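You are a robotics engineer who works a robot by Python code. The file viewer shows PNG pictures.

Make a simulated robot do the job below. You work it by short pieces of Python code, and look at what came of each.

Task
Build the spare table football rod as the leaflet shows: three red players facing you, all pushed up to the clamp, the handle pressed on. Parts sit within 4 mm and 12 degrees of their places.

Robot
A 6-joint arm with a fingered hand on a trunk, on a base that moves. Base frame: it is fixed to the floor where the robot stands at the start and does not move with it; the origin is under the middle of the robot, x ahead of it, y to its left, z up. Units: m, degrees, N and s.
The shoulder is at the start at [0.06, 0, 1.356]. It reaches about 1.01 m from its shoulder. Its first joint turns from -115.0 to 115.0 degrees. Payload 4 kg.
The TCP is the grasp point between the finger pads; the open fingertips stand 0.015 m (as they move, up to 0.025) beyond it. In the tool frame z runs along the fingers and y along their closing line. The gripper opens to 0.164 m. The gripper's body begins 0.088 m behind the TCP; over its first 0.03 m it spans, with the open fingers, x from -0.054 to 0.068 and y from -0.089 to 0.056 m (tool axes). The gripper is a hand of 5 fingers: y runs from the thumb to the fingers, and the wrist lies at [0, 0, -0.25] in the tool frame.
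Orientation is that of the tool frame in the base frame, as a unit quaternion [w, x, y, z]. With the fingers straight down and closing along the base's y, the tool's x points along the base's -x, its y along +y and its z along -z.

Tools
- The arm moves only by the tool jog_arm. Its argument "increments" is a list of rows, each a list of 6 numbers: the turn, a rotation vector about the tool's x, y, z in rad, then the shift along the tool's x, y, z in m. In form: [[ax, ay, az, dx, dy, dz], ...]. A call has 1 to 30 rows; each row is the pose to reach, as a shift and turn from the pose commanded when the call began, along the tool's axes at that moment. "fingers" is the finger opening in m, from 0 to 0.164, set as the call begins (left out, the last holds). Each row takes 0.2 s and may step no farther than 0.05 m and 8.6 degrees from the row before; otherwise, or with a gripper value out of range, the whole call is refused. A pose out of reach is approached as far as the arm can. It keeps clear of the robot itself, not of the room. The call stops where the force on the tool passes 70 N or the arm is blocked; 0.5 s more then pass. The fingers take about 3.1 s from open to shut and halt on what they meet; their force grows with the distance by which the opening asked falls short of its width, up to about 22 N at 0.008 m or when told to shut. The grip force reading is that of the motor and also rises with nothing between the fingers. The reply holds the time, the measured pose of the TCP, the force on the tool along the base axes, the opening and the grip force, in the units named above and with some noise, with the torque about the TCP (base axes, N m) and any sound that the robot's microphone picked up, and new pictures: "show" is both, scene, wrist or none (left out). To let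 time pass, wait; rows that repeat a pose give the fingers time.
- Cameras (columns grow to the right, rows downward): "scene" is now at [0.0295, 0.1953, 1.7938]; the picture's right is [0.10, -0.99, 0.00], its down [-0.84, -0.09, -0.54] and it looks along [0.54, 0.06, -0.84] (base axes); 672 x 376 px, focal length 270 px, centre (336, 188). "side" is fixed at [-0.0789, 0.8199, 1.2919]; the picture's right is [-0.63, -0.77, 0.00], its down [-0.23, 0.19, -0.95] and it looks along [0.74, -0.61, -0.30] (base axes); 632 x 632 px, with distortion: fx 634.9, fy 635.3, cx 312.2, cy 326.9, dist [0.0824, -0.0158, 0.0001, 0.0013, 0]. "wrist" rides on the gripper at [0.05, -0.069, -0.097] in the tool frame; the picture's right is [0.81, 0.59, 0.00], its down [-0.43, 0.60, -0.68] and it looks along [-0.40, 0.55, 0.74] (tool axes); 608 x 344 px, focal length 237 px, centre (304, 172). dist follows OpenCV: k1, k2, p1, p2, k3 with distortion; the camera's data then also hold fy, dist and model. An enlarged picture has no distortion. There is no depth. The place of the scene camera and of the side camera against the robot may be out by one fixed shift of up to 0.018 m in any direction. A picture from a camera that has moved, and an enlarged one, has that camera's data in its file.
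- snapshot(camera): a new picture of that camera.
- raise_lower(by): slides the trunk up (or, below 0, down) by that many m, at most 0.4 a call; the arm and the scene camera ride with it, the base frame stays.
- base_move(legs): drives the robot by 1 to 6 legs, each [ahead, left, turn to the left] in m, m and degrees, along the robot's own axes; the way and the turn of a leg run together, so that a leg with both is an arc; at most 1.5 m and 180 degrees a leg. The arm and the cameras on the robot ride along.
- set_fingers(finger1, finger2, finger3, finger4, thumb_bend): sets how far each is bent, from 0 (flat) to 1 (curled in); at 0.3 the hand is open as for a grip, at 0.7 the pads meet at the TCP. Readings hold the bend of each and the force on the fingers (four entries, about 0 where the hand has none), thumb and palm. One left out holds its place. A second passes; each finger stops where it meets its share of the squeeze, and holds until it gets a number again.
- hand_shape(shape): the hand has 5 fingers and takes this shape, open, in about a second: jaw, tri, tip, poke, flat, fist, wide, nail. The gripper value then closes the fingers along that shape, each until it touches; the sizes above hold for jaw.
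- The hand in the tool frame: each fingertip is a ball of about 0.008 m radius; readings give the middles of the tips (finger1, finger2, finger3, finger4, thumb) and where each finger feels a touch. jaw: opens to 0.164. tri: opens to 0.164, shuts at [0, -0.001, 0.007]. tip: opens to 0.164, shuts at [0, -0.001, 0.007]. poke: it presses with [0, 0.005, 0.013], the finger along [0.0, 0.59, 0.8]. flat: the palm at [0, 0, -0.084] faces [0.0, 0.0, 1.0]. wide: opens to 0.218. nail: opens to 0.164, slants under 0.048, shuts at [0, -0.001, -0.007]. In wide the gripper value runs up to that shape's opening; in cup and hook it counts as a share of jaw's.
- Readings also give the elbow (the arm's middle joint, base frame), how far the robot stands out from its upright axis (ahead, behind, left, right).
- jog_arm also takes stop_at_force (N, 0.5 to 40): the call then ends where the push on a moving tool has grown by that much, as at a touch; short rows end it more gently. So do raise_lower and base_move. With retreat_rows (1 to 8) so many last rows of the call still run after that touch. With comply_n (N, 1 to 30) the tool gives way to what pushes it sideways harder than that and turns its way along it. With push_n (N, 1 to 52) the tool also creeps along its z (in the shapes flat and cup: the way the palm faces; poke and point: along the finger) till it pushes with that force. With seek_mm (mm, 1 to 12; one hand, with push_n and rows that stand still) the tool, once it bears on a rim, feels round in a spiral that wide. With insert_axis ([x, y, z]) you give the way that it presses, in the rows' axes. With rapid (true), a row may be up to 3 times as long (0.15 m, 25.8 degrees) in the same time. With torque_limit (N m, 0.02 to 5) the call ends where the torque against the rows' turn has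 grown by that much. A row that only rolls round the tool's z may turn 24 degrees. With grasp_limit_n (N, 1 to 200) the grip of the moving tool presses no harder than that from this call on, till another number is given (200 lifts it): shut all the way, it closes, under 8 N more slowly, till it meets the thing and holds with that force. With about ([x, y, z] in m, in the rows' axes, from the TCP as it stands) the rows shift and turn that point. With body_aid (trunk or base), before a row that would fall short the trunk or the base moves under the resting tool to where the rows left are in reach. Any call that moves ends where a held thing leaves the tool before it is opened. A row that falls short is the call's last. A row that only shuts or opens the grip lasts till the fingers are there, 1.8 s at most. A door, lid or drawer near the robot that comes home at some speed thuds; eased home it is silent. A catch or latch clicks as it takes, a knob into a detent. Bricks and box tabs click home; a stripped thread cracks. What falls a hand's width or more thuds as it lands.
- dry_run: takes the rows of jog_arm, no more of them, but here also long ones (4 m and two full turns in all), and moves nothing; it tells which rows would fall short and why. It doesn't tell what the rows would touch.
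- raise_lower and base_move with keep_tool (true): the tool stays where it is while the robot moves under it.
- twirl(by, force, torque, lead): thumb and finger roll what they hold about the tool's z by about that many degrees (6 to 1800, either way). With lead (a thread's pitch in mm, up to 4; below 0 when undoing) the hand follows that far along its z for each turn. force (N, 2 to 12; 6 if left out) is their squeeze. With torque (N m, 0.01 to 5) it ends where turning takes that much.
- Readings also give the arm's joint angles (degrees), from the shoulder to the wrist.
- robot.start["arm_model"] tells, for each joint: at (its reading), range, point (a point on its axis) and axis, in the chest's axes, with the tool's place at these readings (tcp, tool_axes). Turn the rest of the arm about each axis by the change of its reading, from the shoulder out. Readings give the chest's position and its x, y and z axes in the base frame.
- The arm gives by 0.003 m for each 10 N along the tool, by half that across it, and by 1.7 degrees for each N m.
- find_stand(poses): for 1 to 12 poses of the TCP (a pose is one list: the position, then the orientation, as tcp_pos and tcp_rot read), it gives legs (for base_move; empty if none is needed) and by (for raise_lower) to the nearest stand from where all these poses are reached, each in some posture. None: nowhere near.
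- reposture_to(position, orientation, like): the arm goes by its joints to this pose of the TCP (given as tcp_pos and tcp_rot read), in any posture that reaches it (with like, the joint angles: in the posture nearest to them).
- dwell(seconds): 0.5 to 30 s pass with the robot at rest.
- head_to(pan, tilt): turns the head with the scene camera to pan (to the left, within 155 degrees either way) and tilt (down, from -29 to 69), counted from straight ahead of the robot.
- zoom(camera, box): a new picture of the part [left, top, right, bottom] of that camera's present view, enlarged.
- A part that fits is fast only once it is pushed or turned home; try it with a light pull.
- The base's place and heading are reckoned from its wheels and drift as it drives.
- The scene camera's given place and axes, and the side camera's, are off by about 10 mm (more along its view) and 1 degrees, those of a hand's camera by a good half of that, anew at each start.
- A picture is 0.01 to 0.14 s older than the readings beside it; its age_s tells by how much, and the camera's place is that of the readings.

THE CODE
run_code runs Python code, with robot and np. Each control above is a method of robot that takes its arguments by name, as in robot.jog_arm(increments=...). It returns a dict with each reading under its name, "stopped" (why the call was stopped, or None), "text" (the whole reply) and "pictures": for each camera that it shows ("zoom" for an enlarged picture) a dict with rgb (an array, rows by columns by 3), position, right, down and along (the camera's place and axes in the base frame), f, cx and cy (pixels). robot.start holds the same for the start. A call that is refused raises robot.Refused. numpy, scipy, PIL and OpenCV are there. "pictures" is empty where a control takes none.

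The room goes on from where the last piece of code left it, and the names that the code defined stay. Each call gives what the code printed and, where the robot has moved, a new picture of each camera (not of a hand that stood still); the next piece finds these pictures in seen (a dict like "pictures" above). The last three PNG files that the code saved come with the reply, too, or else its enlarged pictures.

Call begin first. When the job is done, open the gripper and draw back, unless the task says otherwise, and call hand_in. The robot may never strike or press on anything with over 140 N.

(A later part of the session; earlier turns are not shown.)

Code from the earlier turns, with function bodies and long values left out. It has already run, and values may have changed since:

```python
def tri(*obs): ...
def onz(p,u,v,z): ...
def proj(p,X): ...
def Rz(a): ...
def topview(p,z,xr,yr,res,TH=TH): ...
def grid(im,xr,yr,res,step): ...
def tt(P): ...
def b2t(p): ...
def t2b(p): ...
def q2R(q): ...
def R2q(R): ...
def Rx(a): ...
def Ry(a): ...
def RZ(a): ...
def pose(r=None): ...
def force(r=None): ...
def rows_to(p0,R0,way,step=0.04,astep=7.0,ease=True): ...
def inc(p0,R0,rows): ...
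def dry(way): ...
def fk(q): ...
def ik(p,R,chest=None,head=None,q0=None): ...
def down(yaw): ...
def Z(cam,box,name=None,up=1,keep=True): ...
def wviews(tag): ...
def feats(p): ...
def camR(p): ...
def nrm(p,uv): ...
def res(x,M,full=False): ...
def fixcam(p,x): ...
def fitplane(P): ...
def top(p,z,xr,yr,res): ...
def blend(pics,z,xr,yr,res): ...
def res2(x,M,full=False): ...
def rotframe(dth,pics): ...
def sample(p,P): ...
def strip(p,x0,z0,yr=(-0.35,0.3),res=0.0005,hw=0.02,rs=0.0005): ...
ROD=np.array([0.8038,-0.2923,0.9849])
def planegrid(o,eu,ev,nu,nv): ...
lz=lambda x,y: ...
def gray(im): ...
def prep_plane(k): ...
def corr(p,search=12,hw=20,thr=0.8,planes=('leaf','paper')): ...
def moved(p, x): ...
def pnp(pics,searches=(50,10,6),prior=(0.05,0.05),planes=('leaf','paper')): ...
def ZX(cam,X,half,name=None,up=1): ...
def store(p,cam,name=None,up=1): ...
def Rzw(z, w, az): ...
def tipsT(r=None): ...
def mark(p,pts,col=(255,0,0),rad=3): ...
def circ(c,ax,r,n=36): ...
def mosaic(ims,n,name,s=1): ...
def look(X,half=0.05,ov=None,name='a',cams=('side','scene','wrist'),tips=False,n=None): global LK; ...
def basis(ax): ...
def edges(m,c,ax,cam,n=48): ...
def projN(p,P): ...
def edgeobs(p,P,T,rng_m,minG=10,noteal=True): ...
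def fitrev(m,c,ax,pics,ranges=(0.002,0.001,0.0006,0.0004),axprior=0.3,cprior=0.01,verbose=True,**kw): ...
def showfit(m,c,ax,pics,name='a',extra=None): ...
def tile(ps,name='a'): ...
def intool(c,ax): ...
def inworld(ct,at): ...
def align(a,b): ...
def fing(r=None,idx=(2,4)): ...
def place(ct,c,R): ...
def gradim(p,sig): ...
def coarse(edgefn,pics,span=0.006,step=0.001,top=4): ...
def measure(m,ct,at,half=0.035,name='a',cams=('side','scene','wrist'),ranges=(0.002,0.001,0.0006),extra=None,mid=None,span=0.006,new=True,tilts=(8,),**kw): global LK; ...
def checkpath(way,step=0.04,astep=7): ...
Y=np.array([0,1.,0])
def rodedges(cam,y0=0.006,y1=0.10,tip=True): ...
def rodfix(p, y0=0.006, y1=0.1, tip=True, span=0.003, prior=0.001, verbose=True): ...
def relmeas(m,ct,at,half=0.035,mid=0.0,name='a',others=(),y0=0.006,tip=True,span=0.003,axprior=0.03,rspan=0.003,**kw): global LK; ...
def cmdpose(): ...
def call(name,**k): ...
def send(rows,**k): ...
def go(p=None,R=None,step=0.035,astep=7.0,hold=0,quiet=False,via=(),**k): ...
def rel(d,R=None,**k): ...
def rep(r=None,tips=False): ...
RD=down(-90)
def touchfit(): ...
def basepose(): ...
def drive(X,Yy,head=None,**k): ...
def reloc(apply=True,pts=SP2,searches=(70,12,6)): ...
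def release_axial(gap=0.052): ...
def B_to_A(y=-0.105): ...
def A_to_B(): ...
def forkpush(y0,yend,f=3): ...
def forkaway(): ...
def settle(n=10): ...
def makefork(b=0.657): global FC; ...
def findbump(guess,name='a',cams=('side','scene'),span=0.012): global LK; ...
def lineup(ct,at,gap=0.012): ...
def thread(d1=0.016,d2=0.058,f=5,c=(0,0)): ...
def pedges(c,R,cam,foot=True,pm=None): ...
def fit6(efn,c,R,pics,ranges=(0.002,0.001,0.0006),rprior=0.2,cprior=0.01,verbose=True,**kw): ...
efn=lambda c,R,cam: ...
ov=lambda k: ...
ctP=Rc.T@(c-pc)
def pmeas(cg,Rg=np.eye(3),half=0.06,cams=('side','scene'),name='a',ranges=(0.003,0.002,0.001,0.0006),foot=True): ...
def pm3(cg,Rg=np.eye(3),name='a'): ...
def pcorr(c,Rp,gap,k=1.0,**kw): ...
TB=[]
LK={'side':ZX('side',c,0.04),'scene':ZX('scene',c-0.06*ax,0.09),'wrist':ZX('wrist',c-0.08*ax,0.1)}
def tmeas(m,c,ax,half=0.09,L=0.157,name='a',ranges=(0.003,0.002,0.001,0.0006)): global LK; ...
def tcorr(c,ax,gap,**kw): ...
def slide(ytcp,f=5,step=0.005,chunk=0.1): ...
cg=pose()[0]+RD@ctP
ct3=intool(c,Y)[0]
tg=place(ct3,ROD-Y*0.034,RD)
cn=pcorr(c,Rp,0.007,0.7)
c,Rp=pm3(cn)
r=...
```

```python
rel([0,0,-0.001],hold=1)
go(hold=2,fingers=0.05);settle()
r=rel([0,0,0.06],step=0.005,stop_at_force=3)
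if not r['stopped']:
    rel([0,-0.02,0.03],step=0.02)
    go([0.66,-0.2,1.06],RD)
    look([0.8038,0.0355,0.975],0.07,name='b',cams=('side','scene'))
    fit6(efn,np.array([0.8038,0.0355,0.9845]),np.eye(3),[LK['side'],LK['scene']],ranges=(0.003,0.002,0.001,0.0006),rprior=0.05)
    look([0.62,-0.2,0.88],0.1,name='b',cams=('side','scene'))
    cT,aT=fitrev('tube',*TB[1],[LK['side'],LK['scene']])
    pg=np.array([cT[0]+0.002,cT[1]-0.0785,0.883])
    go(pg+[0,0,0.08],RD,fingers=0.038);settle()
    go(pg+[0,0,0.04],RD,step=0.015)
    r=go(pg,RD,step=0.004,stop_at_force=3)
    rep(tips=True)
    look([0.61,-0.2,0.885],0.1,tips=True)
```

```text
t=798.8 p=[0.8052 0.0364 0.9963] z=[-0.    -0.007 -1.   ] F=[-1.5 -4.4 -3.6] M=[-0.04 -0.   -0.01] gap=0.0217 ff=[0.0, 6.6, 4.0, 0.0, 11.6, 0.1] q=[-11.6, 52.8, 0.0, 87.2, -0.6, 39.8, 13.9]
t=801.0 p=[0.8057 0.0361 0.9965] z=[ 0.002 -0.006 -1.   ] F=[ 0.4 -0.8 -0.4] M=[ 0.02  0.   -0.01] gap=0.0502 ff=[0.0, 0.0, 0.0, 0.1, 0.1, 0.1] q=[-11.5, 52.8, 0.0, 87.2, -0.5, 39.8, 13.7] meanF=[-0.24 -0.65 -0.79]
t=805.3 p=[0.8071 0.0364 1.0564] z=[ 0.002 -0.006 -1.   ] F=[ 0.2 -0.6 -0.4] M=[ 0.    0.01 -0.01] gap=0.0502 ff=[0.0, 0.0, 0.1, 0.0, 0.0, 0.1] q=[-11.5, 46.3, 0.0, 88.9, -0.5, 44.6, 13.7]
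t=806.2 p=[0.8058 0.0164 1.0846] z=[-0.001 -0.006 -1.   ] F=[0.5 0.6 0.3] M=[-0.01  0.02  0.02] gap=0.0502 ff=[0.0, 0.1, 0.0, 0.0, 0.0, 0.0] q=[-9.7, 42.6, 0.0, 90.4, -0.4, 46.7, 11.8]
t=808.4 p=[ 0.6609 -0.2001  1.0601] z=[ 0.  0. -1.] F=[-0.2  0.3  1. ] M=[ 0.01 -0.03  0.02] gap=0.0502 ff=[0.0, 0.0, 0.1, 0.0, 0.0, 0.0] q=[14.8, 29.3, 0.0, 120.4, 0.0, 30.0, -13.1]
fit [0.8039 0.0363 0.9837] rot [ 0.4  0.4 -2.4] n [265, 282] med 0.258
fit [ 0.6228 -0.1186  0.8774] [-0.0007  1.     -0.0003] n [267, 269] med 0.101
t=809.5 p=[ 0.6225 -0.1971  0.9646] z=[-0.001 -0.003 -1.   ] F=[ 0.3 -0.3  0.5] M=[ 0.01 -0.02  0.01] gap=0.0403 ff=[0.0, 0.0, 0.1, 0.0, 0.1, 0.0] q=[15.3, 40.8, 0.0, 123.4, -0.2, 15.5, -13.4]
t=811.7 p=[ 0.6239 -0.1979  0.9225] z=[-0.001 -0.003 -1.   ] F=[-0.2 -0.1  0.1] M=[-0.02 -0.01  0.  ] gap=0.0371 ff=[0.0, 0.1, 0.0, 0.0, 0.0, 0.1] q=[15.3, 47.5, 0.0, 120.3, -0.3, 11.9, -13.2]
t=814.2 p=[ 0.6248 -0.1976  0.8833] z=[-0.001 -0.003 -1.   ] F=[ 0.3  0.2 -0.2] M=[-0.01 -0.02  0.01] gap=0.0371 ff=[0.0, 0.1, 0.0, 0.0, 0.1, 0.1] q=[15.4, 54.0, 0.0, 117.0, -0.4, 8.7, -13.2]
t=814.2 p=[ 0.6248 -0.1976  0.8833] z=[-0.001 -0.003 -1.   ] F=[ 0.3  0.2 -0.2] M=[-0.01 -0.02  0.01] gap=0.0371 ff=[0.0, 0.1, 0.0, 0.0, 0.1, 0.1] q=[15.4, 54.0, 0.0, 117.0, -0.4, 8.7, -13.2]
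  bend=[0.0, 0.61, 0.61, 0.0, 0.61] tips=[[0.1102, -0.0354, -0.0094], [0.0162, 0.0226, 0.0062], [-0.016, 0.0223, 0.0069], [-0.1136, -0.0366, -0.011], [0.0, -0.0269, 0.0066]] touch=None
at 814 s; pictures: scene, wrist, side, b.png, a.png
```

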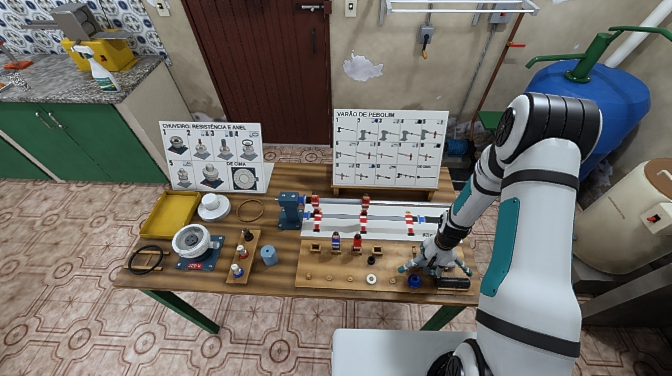

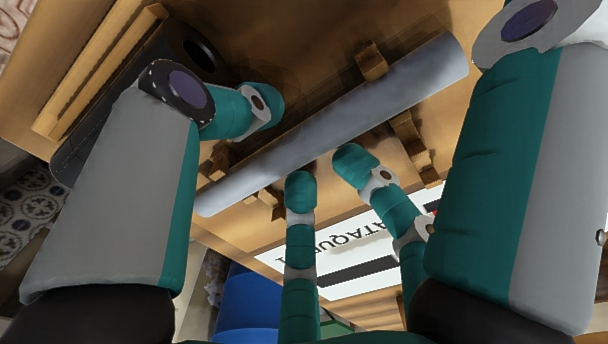

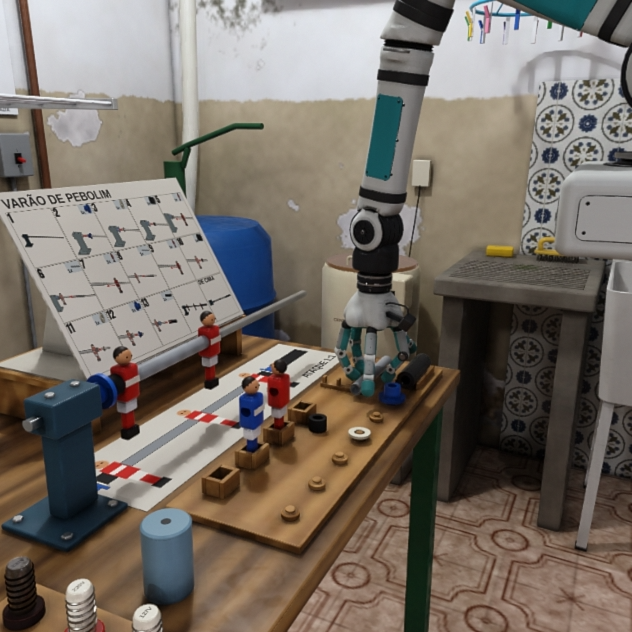

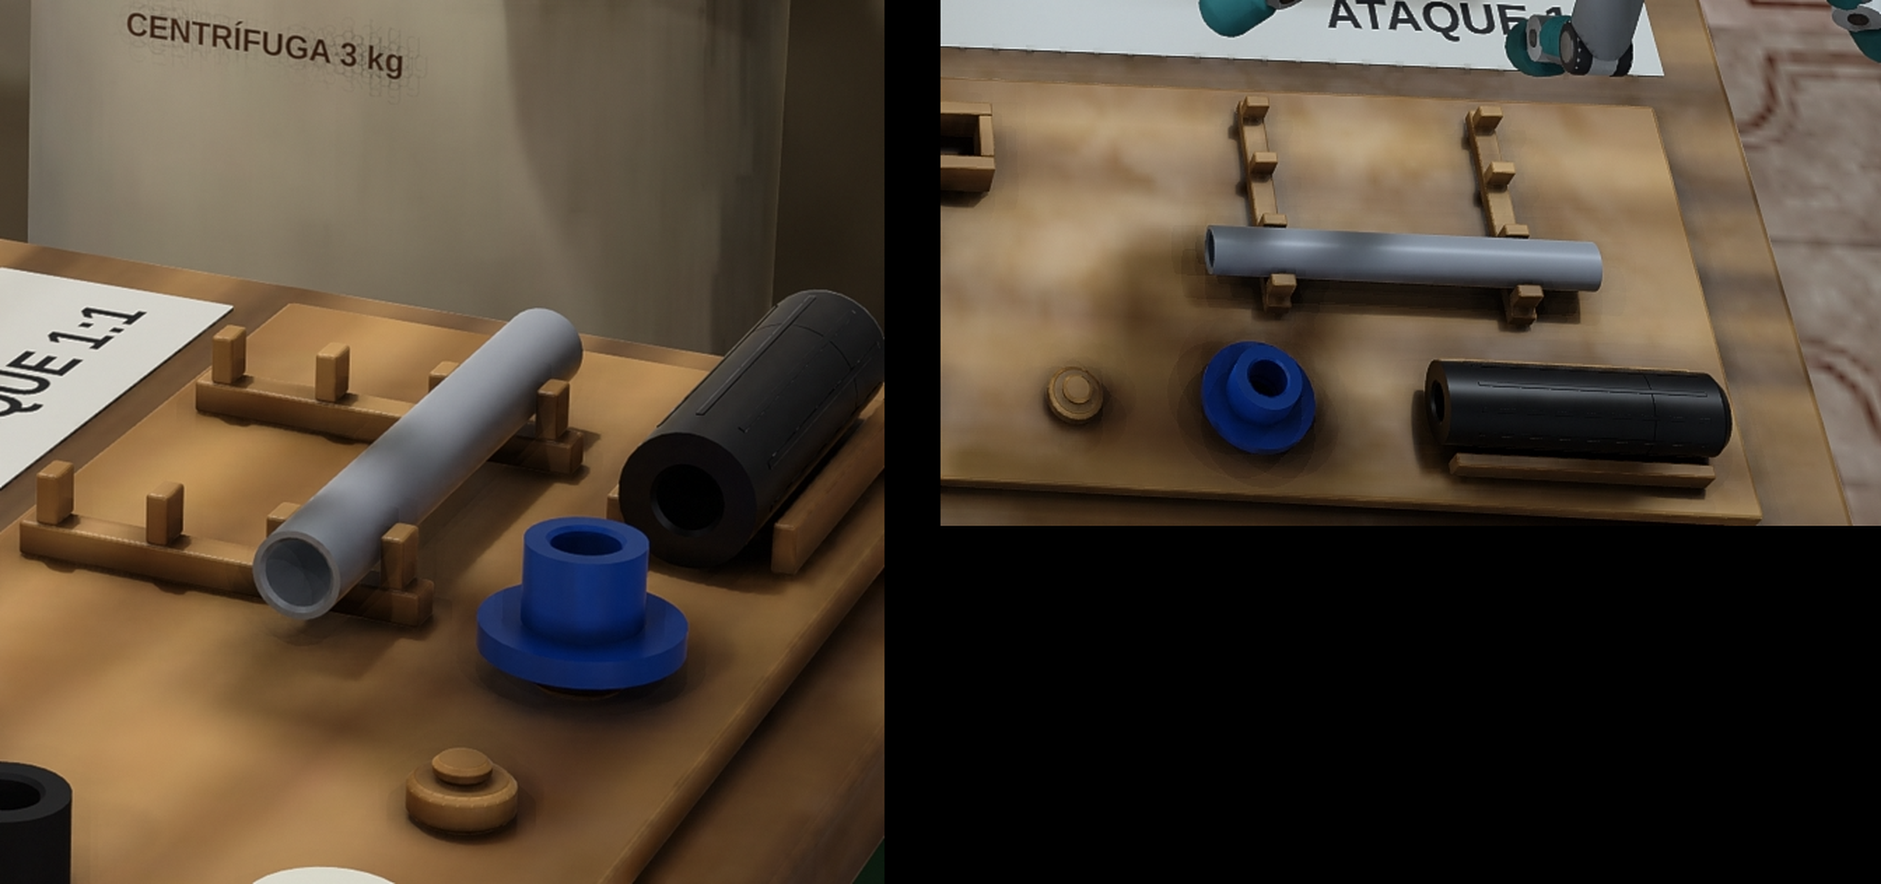

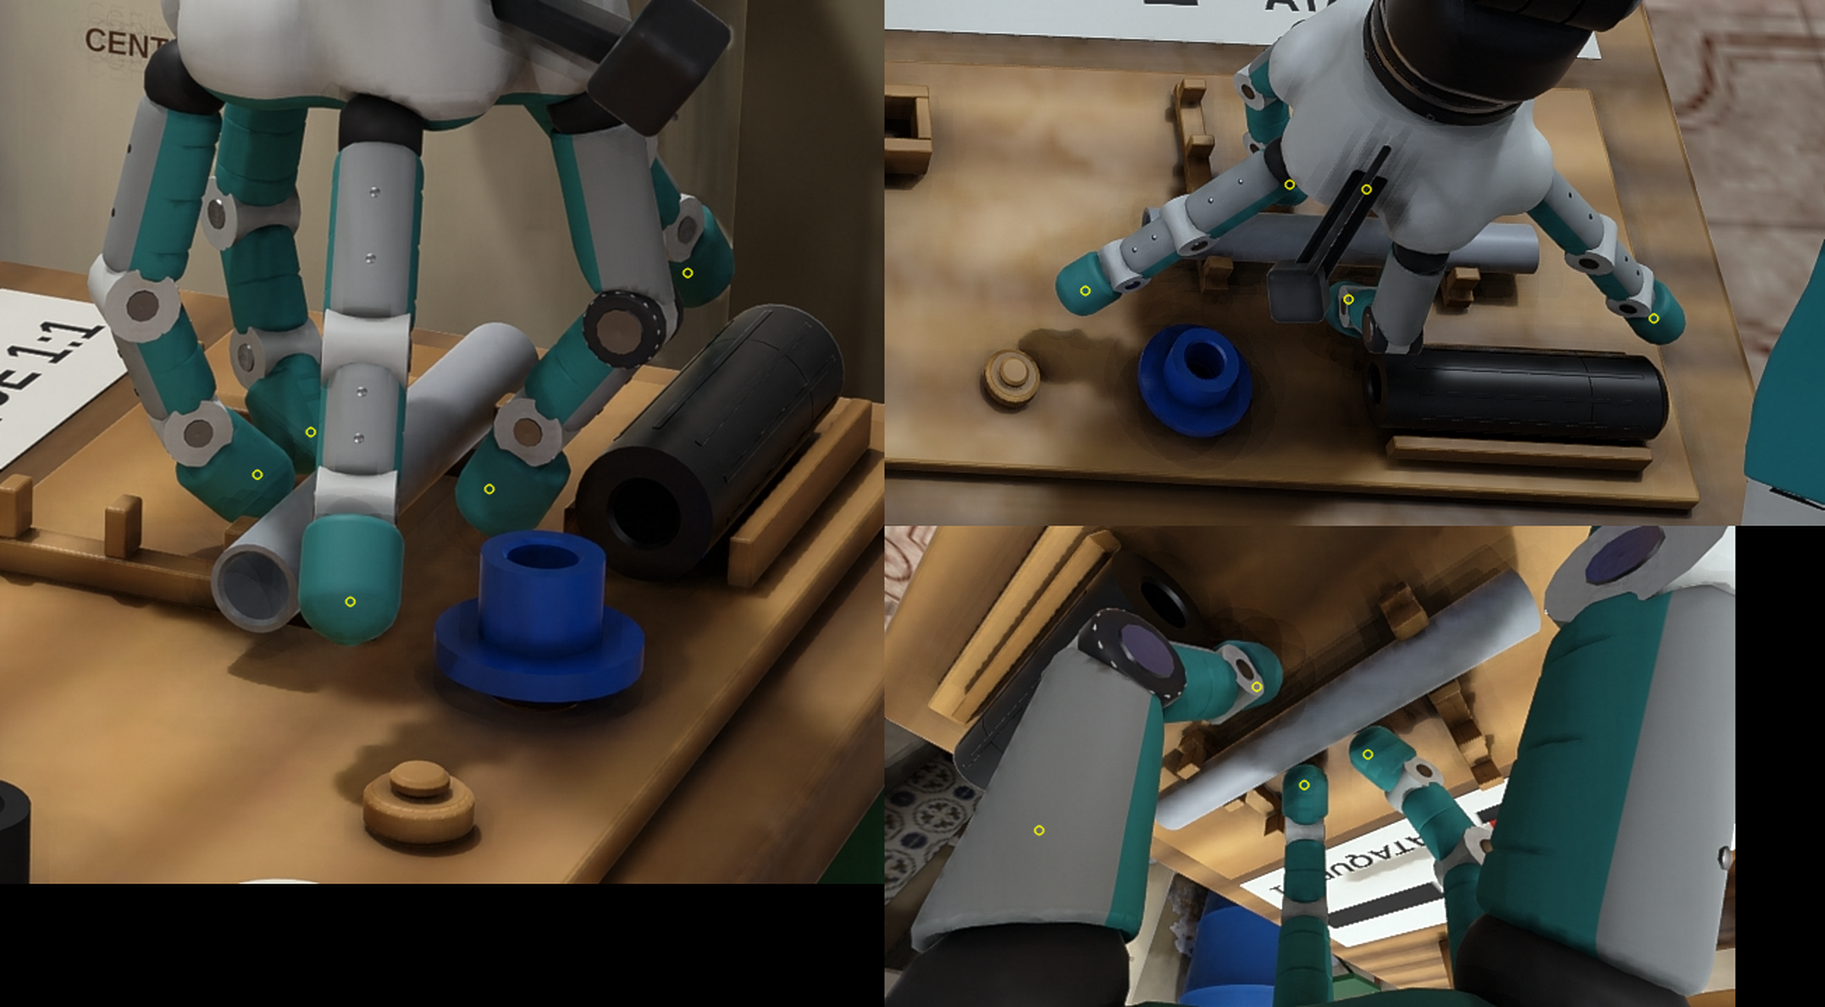

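```python
go(hold=2,fingers=0.0,grasp_limit_n=10);settle();rep(tips=True)
ctT,atT=intool(cT,aT);print(ctT,atT)
r=rel([0,0,0.03],step=0.004,stop_at_force=4);rep(tips=True)
if not r['stopped']:
    rel([0.01,0,0.07],step=0.015)
    tg=place(ctT,ROD-Y*0.02,RD)
    go([0.72,tg[1],1.0],RD,step=0.025)
    go(tg+[-0.02,0,0],RD,step=0.02)
    go(tg,RD,step=0.005,stop_at_force=3);call('dwell',seconds=1.5)
    ctT,atT=measure('tube',ctT,atT,half=0.1,cams=('side','scene'),tilts=(2,4),mid=-0.0785)
    c,ax=tmeas('tube',*inworld(ctT,atT))
```

```text
t=815.9 p=[ 0.6249 -0.1976  0.8828] z=[-0.001 -0.003 -1.   ] F=[ 0.3  0.4 -0.3] M=[0.03 0.01 0.01] gap=0.0175 ff=[0.0, 4.6, 5.7, 0.1, 10.4, 0.0] q=[15.4, 54.0, 0.0, 116.9, -0.5, 8.7, -13.2] meanF=[-0.24 -0.07  0.04]
t=818.9 p=[ 0.6249 -0.1976  0.8829] z=[-0.001 -0.003 -1.   ] F=[-0.3 -0.4 -0.3] M=[-0.01  0.02  0.03] gap=0.0174 ff=[0.1, 5.4, 6.2, 0.0, 11.7, 0.0] q=[15.4, 54.0, 0.0, 116.9, -0.6, 8.7, -13.1]
  bend=[0.2, 0.66, 0.65, 0.27, 0.66] tips=[[0.0949, -0.0314, 0.0028], [0.0103, 0.0153, 0.0056], [-0.0091, 0.0142, 0.0065], [-0.0889, -0.0292, 0.005], [-0.0004, -0.0157, 0.0066]] touch=[None, [0.01, 0.0087, 0.0067], [-0.0098, 0.0096, 0.0065], None, [0.0006, -0.0098, 0.0072]] meanF=[0.1  0.23 0.1 ]
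[ 0.079  -0.0022  0.0053] [ 1.     -0.0019 -0.0024]
t=821.0 p=[ 0.6245 -0.1978  0.9134] z=[-0.001 -0.003 -1.   ] F=[-0.7 -0.  -0.1] M=[ 0.04  0.02 -0.02] gap=0.0167 ff=[0.0, 5.6, 6.2, 0.1, 12.0, 0.1] q=[15.4, 49.1, 0.0, 119.5, -0.4, 11.1, -13.2]
t=821.0 p=[ 0.6245 -0.1978  0.9134] z=[-0.001 -0.003 -1.   ] F=[-0.7 -0.  -0.1] M=[ 0.04  0.02 -0.02] gap=0.0167 ff=[0.0, 5.6, 6.2, 0.1, 12.0, 0.1] q=[15.4, 49.1, 0.0, 119.5, -0.4, 11.1, -13.2]
  bend=[0.2, 0.66, 0.65, 0.27, 0.66] tips=[[0.0964, -0.0316, 0.0032], [0.0096, 0.0144, 0.0055], [-0.0091, 0.0142, 0.0065], [-0.0889, -0.0292, 0.005], [-0.0004, -0.0157, 0.0066]] touch=[None, [0.0098, 0.0081, 0.0069], [-0.0099, 0.0089, 0.0073], None, [0.0009, -0.0109, 0.0072]]
t=822.5 p=[ 0.6342 -0.1974  0.9837] z=[-0.001 -0.003 -1.   ] F=[-0.4  0.1 -0.9] M=[-0.01  0.04  0.02] gap=0.0174 ff=[0.1, 6.3, 6.0, 0.0, 12.2, 0.0] q=[15.1, 38.5, 0.0, 122.3, -0.2, 18.8, -13.1]
t=825.5 p=[ 0.7222 -0.3912  0.9989] z=[ 0.001  0.003 -1.   ] F=[-0.7  0.3 -0.2] M=[-0.02  0.07  0.02] gap=0.0174 ff=[0.1, 5.9, 6.1, 0.0, 12.1, 0.1] q=[32.2, 50.3, 0.0, 92.0, 0.6, 37.5, -30.9]
t=826.8 p=[ 0.787  -0.3908  0.9903] z=[-0.004  0.007 -1.   ] F=[0.4 0.2 0.2] M=[-0.   -0.03 -0.03] gap=0.0174 ff=[0.1, 5.9, 6.2, 0.0, 12.1, 0.1] q=[29.3, 58.4, 0.0, 77.1, 0.6, 44.6, -27.9]
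t=828.1 p=[ 0.806  -0.3921  0.9907] z=[-0.003  0.008 -1.   ] F=[0.  0.  0.4] M=[-0.02  0.01 -0.03] gap=0.0169 ff=[0.0, 5.5, 6.6, 0.0, 12.0, 0.0] q=[28.5, 60.9, 0.0, 72.1, 0.6, 47.0, -27.1]
fit [ 0.8073 -0.3129  0.988 ] [0.0238 0.999  0.0369] n [157, 175] med 0.159
in tool [0.0794 0.0008 0.0028] [ 0.9993  0.0225 -0.0291] moved mm [ 0.3  3.  -2.5] deg 2.1
fit [ 0.8073 -0.3131  0.9879] [0.023  0.999  0.0378] n [157, 173] med 0.159
mouth - tip mm [  3.5 -20.8   3. ] yaw,pitch [1.3 2.2] in tool [0.0792 0.0008 0.0029] [ 0.9993  0.0217 -0.03  ]
at 830 s; pictures: scene, wrist, side, a.png
```

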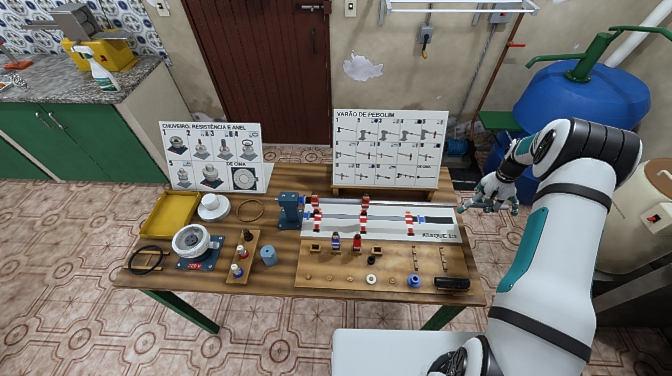

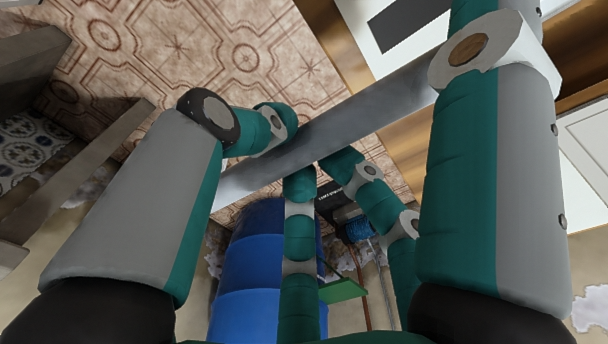

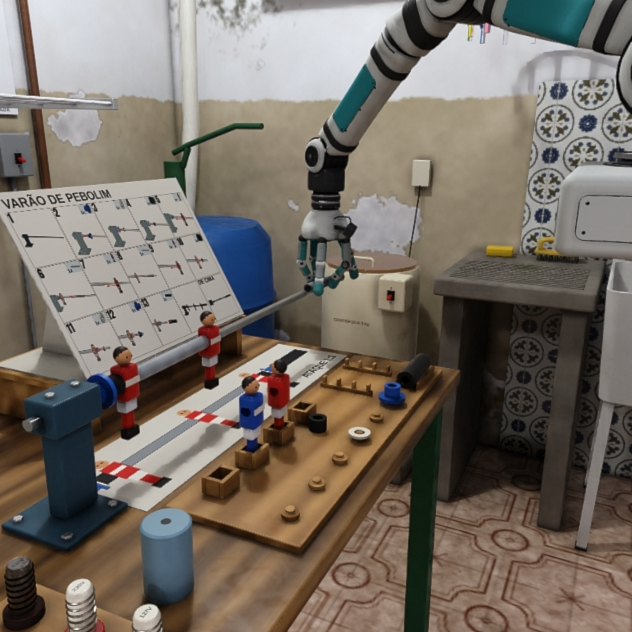

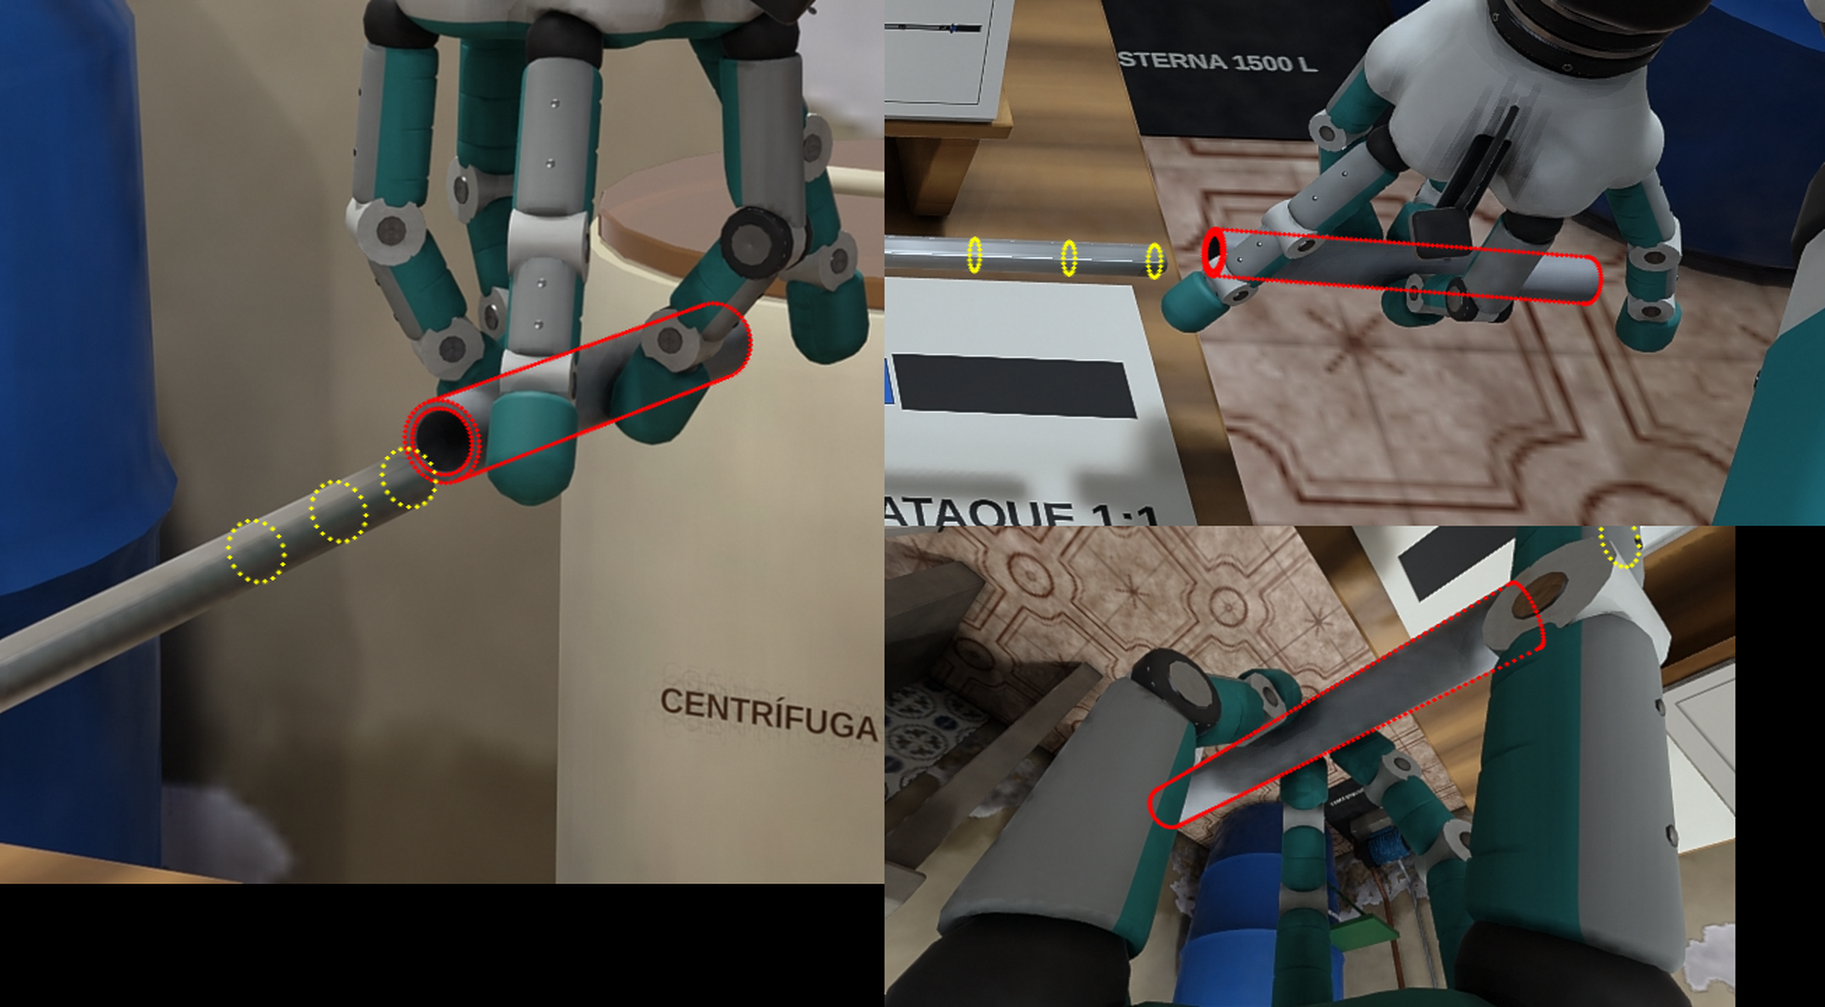

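```python
cn=tcorr(c,ax,0.007)
c,ax=tmeas('tube',cn,Y)
```

```text
t=831.3 p=[ 0.8038 -0.3764  0.99  ] z=[-0.003 -0.035 -0.999] F=[ 0.1  1.1 -0.3] M=[-0.04 -0.01  0.02] gap=0.0171 ff=[0.1, 5.5, 6.9, 0.1, 12.4, 0.0] q=[26.6, 59.2, 0.0, 75.6, -2.4, 44.2, -24.6]
fit [ 0.8034 -0.299   0.984 ] [-0.0045  1.     -0.0017] n [135, 189] med 0.201
mouth - tip mm [-0.4 -6.7 -0.9] yaw,pitch [-0.3 -0.1] in tool [0.0775 0.0015 0.0032] [ 0.9992  0.0203 -0.0337]
at 832 s; pictures: scene, wrist, side, a.png
```

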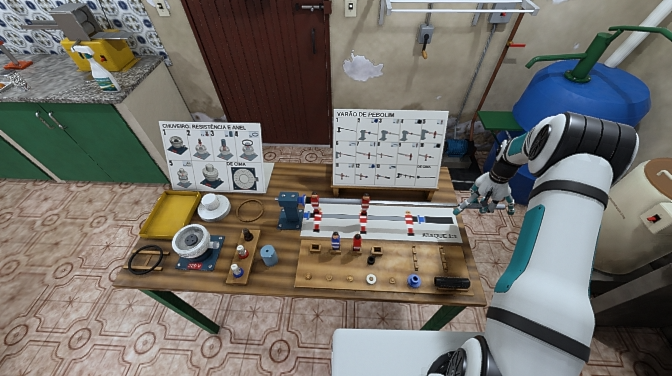

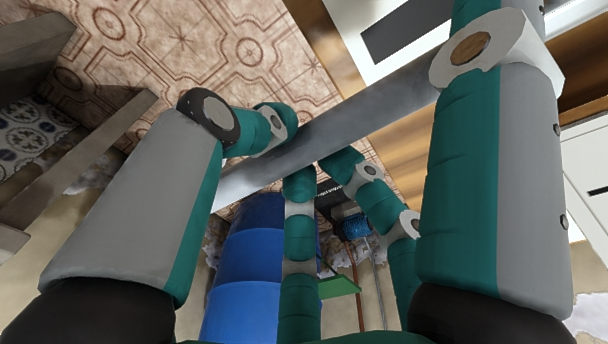

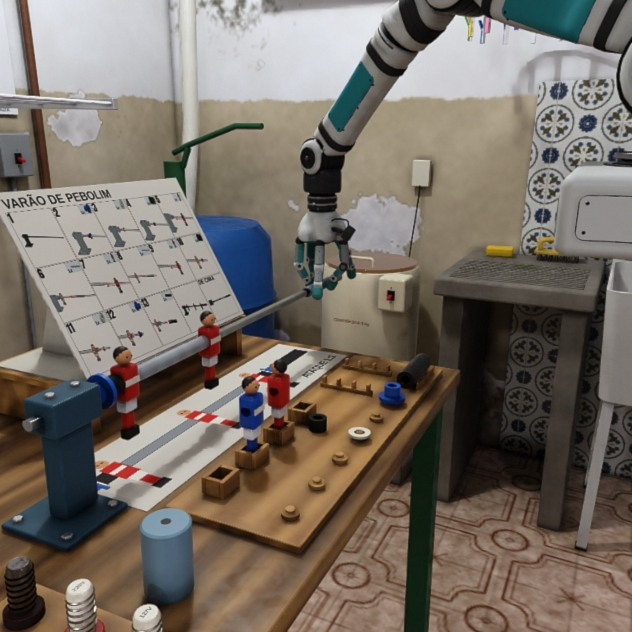

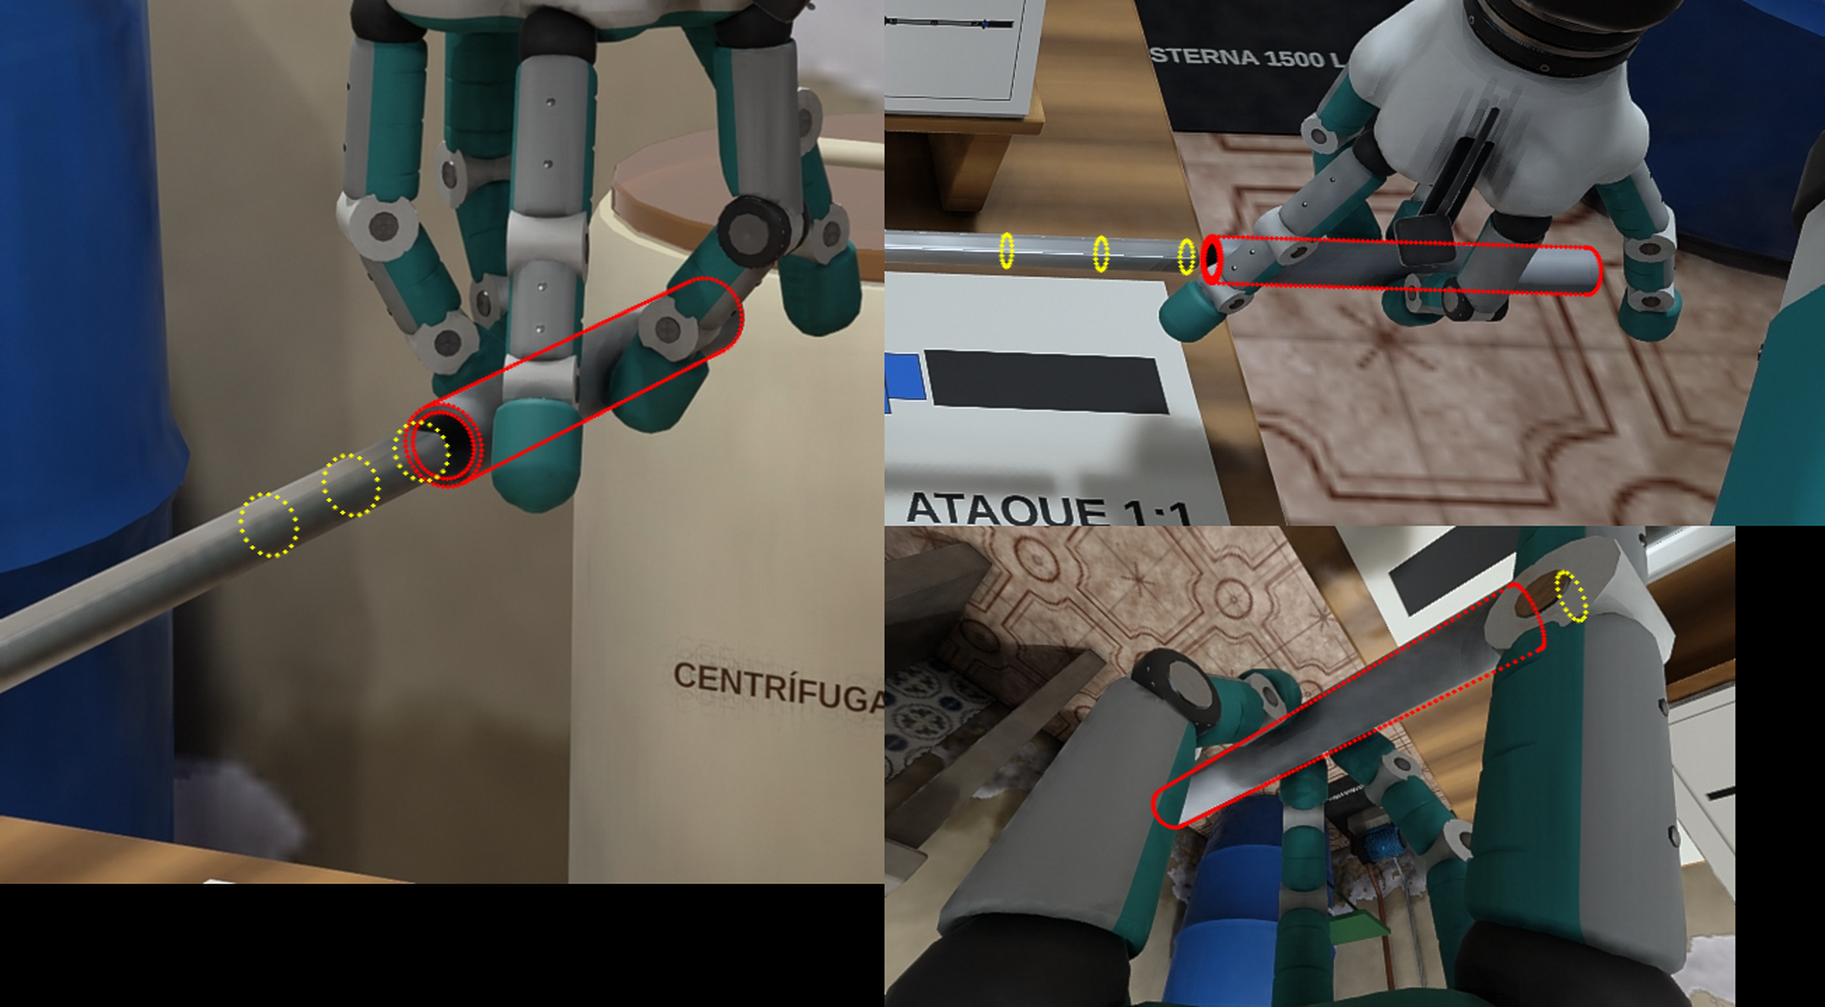

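```python
r=rel([0.0003,0.02,0.0006],step=0.0015,stop_at_force=3)
if not r['stopped']: r=rel([0,0.04,0],step=0.003,stop_at_force=4)
if not r['stopped']:
    r=slide(-0.127)
    if r is None:
        go(hold=2,fingers=0.036);settle()
        r=rel([0,-0.04,0],step=0.005,stop_at_force=3)
        if not r['stopped']:
            go(hold=2,fingers=0.0,grasp_limit_n=8);settle();rep()
            r=slide(-0.109)
            if r is None: r=rel([0,0.019,0],step=0.0015,stop_at_force=4)
look([0.8038,-0.04,0.99],0.11)
```

```text
t=835.1 p=[ 0.8034 -0.3577  0.9901] z=[-0.004 -0.034 -0.999] F=[ 1.3 -0.3  0. ] M=[ 0.01 -0.04 -0.07] gap=0.0176 ff=[0.0, 6.3, 6.2, 0.0, 11.8, 0.0] q=[25.0, 57.9, 0.0, 77.9, -2.5, 43.2, -22.8]
t=838.4 p=[ 0.8047 -0.316   0.991 ] z=[-0.004 -0.034 -0.999] F=[ 0.9 -0.1 -0.3] M=[-0.02 -0.05 -0.01] gap=0.0176 ff=[0.0, 6.5, 6.2, 0.0, 11.4, 0.0] q=[21.5, 56.0, 0.0, 81.9, -2.7, 41.2, -19.2]
t=842.9 p=[ 0.8044 -0.2168  0.9895] z=[-0.001 -0.034 -0.999] F=[ 1.5 -1.1 -1.2] M=[ 0.04  0.01 -0.05] gap=0.0176 ff=[0.0, 7.4, 5.6, 0.0, 11.2, 0.0] q=[12.4, 52.8, 0.0, 88.5, -3.1, 38.1, -9.6] meanF=[ 1.5  -0.75 -2.04]
t=847.5 p=[ 0.8043 -0.1257  0.9889] z=[-0.004 -0.034 -0.999] F=[ 1.1 -0.8  0.2] M=[ 0.    0.01 -0.02] gap=0.0183 ff=[0.0, 6.6, 5.6, 0.0, 11.8, 0.0] q=[3.5, 51.9, 0.0, 90.7, -3.2, 37.2, -0.6] meanF=[ 0.56 -0.18 -0.28]
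t=849.4 p=[ 0.8047 -0.1278  0.9887] z=[-0.004 -0.034 -0.999] F=[-0.3 -0.3  0.4] M=[-0.01 -0.    0.  ] gap=0.0358 ff=[0.0, 0.0, 0.0, 0.1, 0.0, 0.1] q=[3.6, 51.8, 0.0, 90.7, -3.2, 37.2, -0.7] meanF=[0.37 0.01 0.39]
t=852.8 p=[ 0.8044 -0.1679  0.9898] z=[-0.004 -0.034 -0.999] F=[ 0.6  0.1 -0.3] M=[0.   0.01 0.02] gap=0.0358 ff=[0.0, 0.0, 0.1, 0.0, 0.0, 0.1] q=[7.6, 52.1, 0.0, 90.1, -3.1, 37.4, -4.8]
t=854.7 p=[ 0.8044 -0.1676  0.9894] z=[-0.004 -0.034 -0.999] F=[ 0.1 -0.  -0.4] M=[-0.02 -0.01 -0.02] gap=0.0186 ff=[0.1, 3.9, 4.0, 0.0, 7.7, 0.1] q=[7.6, 52.1, 0.0, 90.1, -3.2, 37.4, -4.8] meanF=[ 0.35 -0.12  0.01]
t=855.9 p=[ 0.8045 -0.1676  0.9894] z=[-0.004 -0.034 -0.999] F=[ 0.   0.5 -0.4] M=[ 0.01  0.   -0.01] gap=0.0186 ff=[0.0, 4.1, 4.9, 0.0, 8.3, 0.0] q=[7.6, 52.1, 0.0, 90.1, -3.2, 37.4, -4.8] meanF=[0.37 0.03 0.17]
t=858.9 p=[ 0.805  -0.1097  0.9899] z=[-0.004 -0.034 -0.999] F=[ 0.1 -0.7 -0.1] M=[-0.01  0.02  0.  ] gap=0.0181 ff=[0.0, 4.5, 4.6, 0.0, 8.5, 0.0] q=[1.8, 51.8, 0.0, 90.8, -3.3, 37.2, 1.1] meanF=[ 0.52 -0.13  0.34]
t=861.6 p=[ 0.8047 -0.097   0.9882] z=[-0.001 -0.034 -0.999] F=[ 2.1 -1.9  1.3] M=[0.01 0.03 0.02] gap=0.0181 ff=[0.0, 4.7, 6.3, 0.0, 8.3, 0.1] q=[0.7, 51.8, 0.0, 90.9, -3.3, 37.2, 2.2]
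  STOPPED: stopped in row 11: the force on the tool changed by as much as was asked; the commanded pose now lies on the row's line, as far along as the tool got
  stopped in row 11: the force on the tool changed by as much as was asked; the commanded pose now lies on the row's line, as far along as the tool got
at 862 s; pictures: scene, wrist, side, a.png
```

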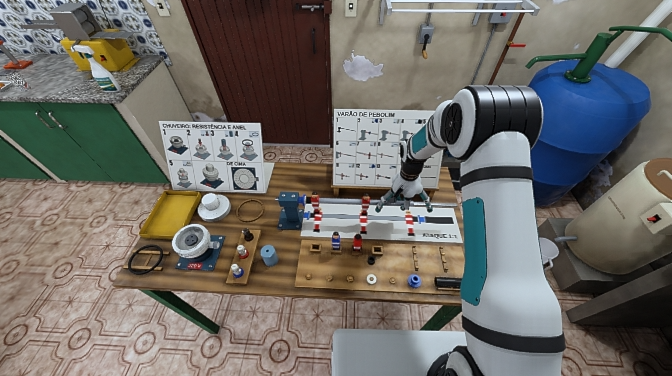

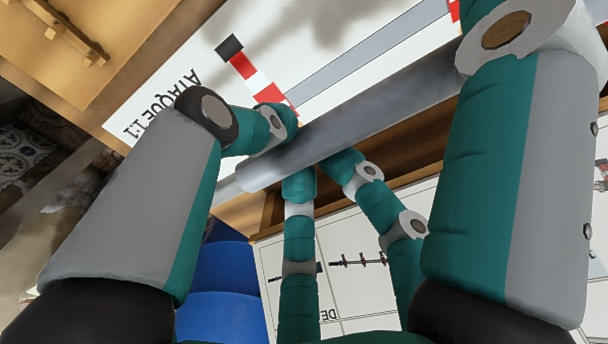

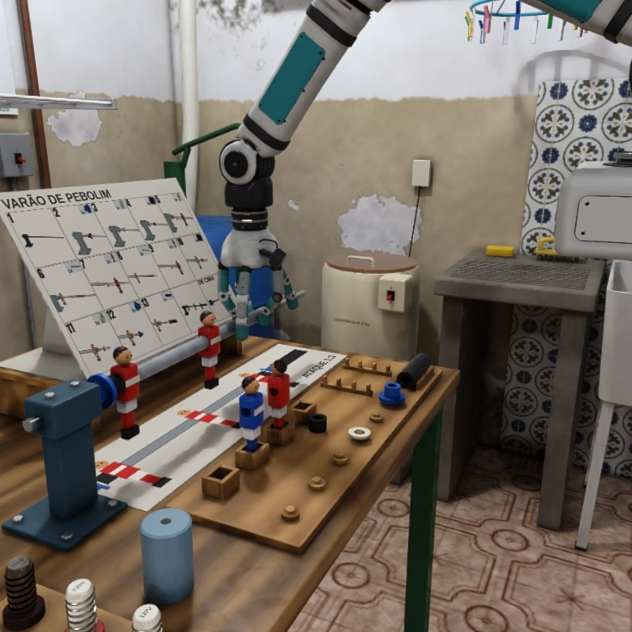

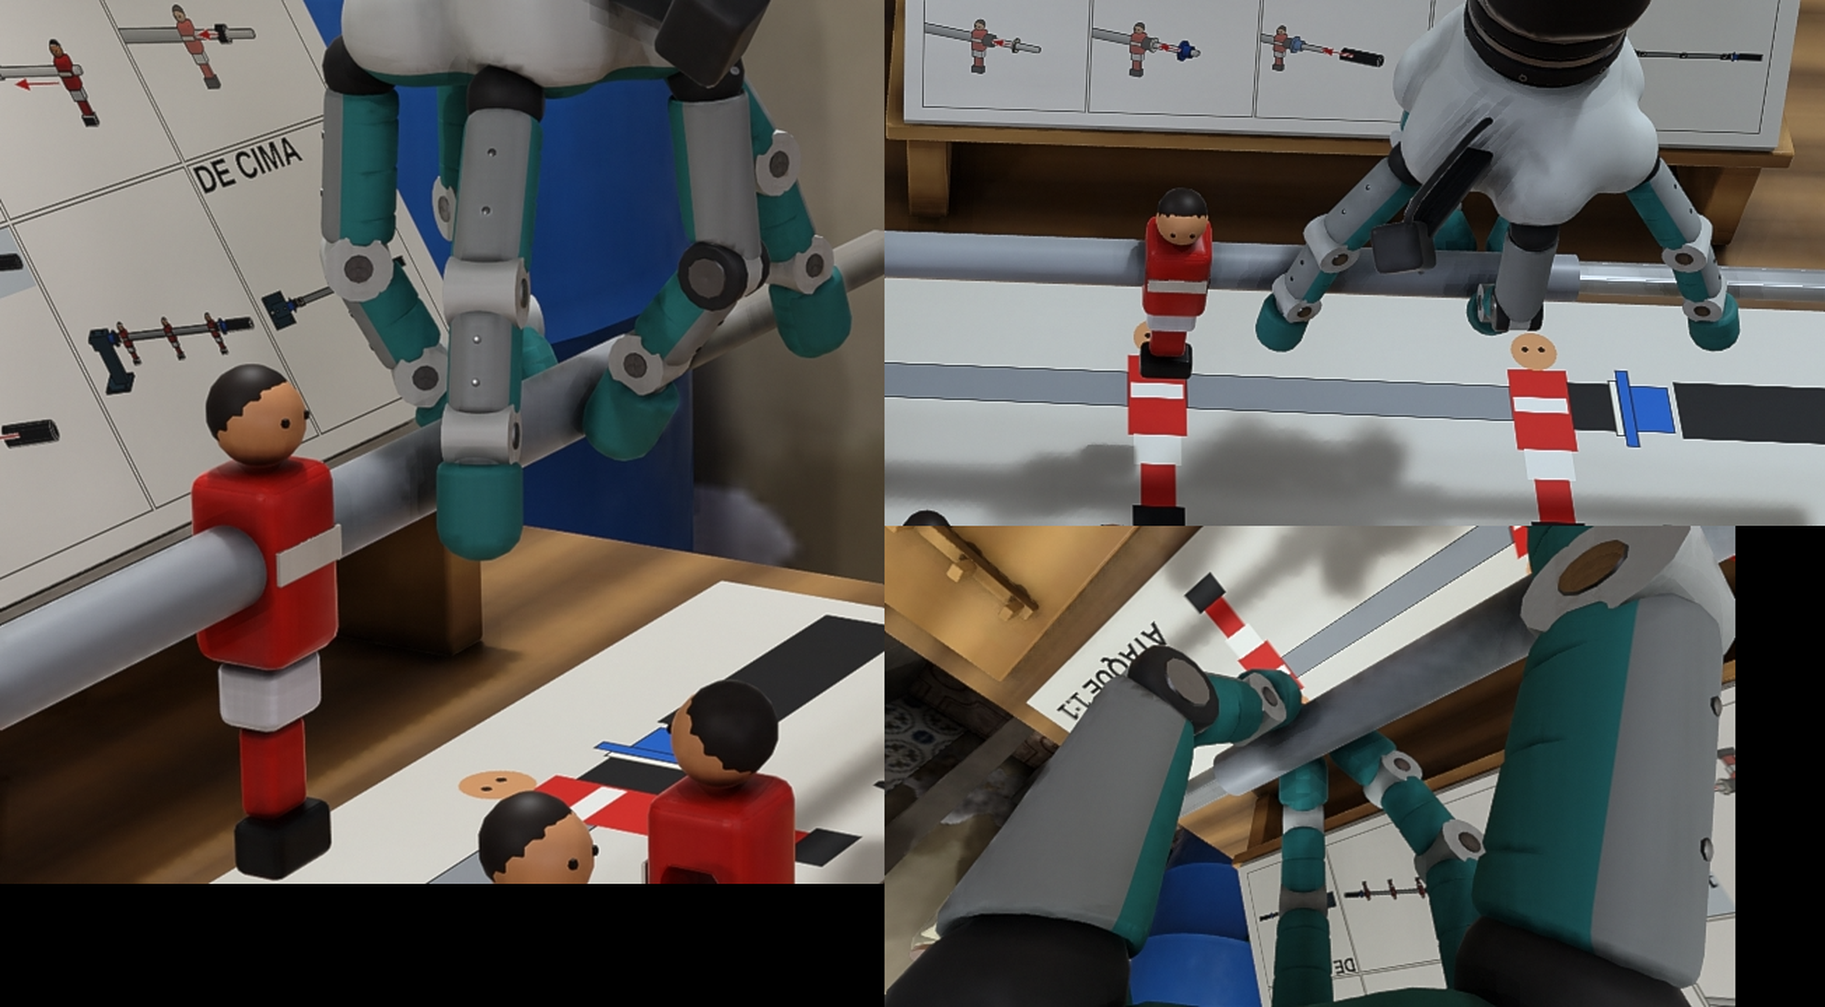

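```python
go(hold=2,fingers=0.052);settle()
r=rel([0,0,0.04],step=0.005,stop_at_force=3)
if not r['stopped']:
    rel([0,-0.02,0.06],step=0.02)
    go([0.68,-0.15,1.11],RD)
look([0.8038,-0.05,0.985],0.11,name='a',cams=('side','scene'))
c,ax=fitrev('tube',[0.8038,0.022,0.984],Y,[LK['side'],LK['scene']])
look([0.6686,0.09,0.93],0.075,name='b',cams=('side','scene'))
P2,R2_=fit6(efn,np.array([0.6686,0.0625,0.939]),RZ(180),[LK['side'],LK['scene']],ranges=(0.003,0.002,0.001,0.0006),rprior=0.05)
am=robot.start['arm_model']
print(am if not isinstance(am,dict) else [(k,v) for k,v in am.items()])
```

```text
t=863.6 p=[ 0.8035 -0.0966  0.9897] z=[-0.004 -0.034 -0.999] F=[0.3 0.5 0. ] M=[0.01 0.02 0.03] gap=0.0521 ff=[0.0, 0.0, 0.0, 0.0, 0.1, 0.0] q=[0.6, 51.7, 0.0, 90.9, -3.2, 37.2, 2.3] meanF=[ 0.59 -0.51  0.06]
t=867.0 p=[ 0.8041 -0.0978  1.0278] z=[-0.004 -0.034 -0.999] F=[-0.7  0.9 -0.5] M=[0.03 0.02 0.  ] gap=0.0521 ff=[0.0, 0.0, 0.1, 0.0, 0.0, 0.1] q=[0.6, 47.1, 0.0, 92.3, -3.0, 40.4, 2.0]
t=868.2 p=[ 0.8042 -0.1164  1.0896] z=[-0.001 -0.034 -0.999] F=[-0.1  0.2 -0.4] M=[ 0.01  0.   -0.02] gap=0.0521 ff=[0.0, 0.0, 0.0, 0.1, 0.0, 0.0] q=[2.5, 40.6, 0.0, 93.3, -2.7, 45.9, -0.4]
t=869.5 p=[ 0.6796 -0.1473  1.1093] z=[ 0.008 -0.002 -1.   ] F=[ 0.7 -0.2  0.3] M=[0.   0.01 0.02] gap=0.0521 ff=[0.0, 0.0, 0.1, 0.1, 0.0, 0.1] q=[7.9, 23.6, 0.0, 119.0, -0.1, 36.7, -6.2]
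fit [0.8036 0.0219 0.9838] [ 0.0002  1.     -0.0014] n [182, 248] med 0.154
fit [0.6683 0.0635 0.939 ] rot [ -0.5   1.3 178.1] n [282, 212] med 0.189
[('at', [17.07, 14.4, 0.0, 118.48, -0.01, 47.13, -107.07]), ('range', [[-112.0, 112.0], [-18.0, 155.0], [0.0, 0.0], [2.0, 147.0], [-164.0, 164.0], [-81.0, 81.0], [-172.0, 172.0]]), ('point', [[0.0586, -0.0005, -0.0996], [0.0585, -0.0006, 0.0004], [0.0836, -0.0083, 0.1029], [0.1781, -0.0375, 0.3325], [0.2941, -0.0731, 0.2731], [0.4869, -0.1322, 0.0863], [0.487, -0.1321, 0.0163]]), ('axis', [[0.0011, 0.0004, -1.0], [0.2935, 0.956, 0.0007], [0.0, 0.0, 0.0], [0.2935, 0.956, 0.0007], [0.7013, -0.2148, -0.6798], [0.2934, 0.956, 0.0006], [0.001, 0.0003, -1.0]]), ('slides', [False, False, False, False, False, False, False]), ('tcp', [0.4871, -0.1321, -0.1637]), ('tool_axes', [[-1.0, -0.0001, -0.001], [-0.0001, 1.0, 0.0003], [0.001, 0.0003, -1.0]])]
at 869 s; pictures: scene, wrist, side, a.png, b.png
```

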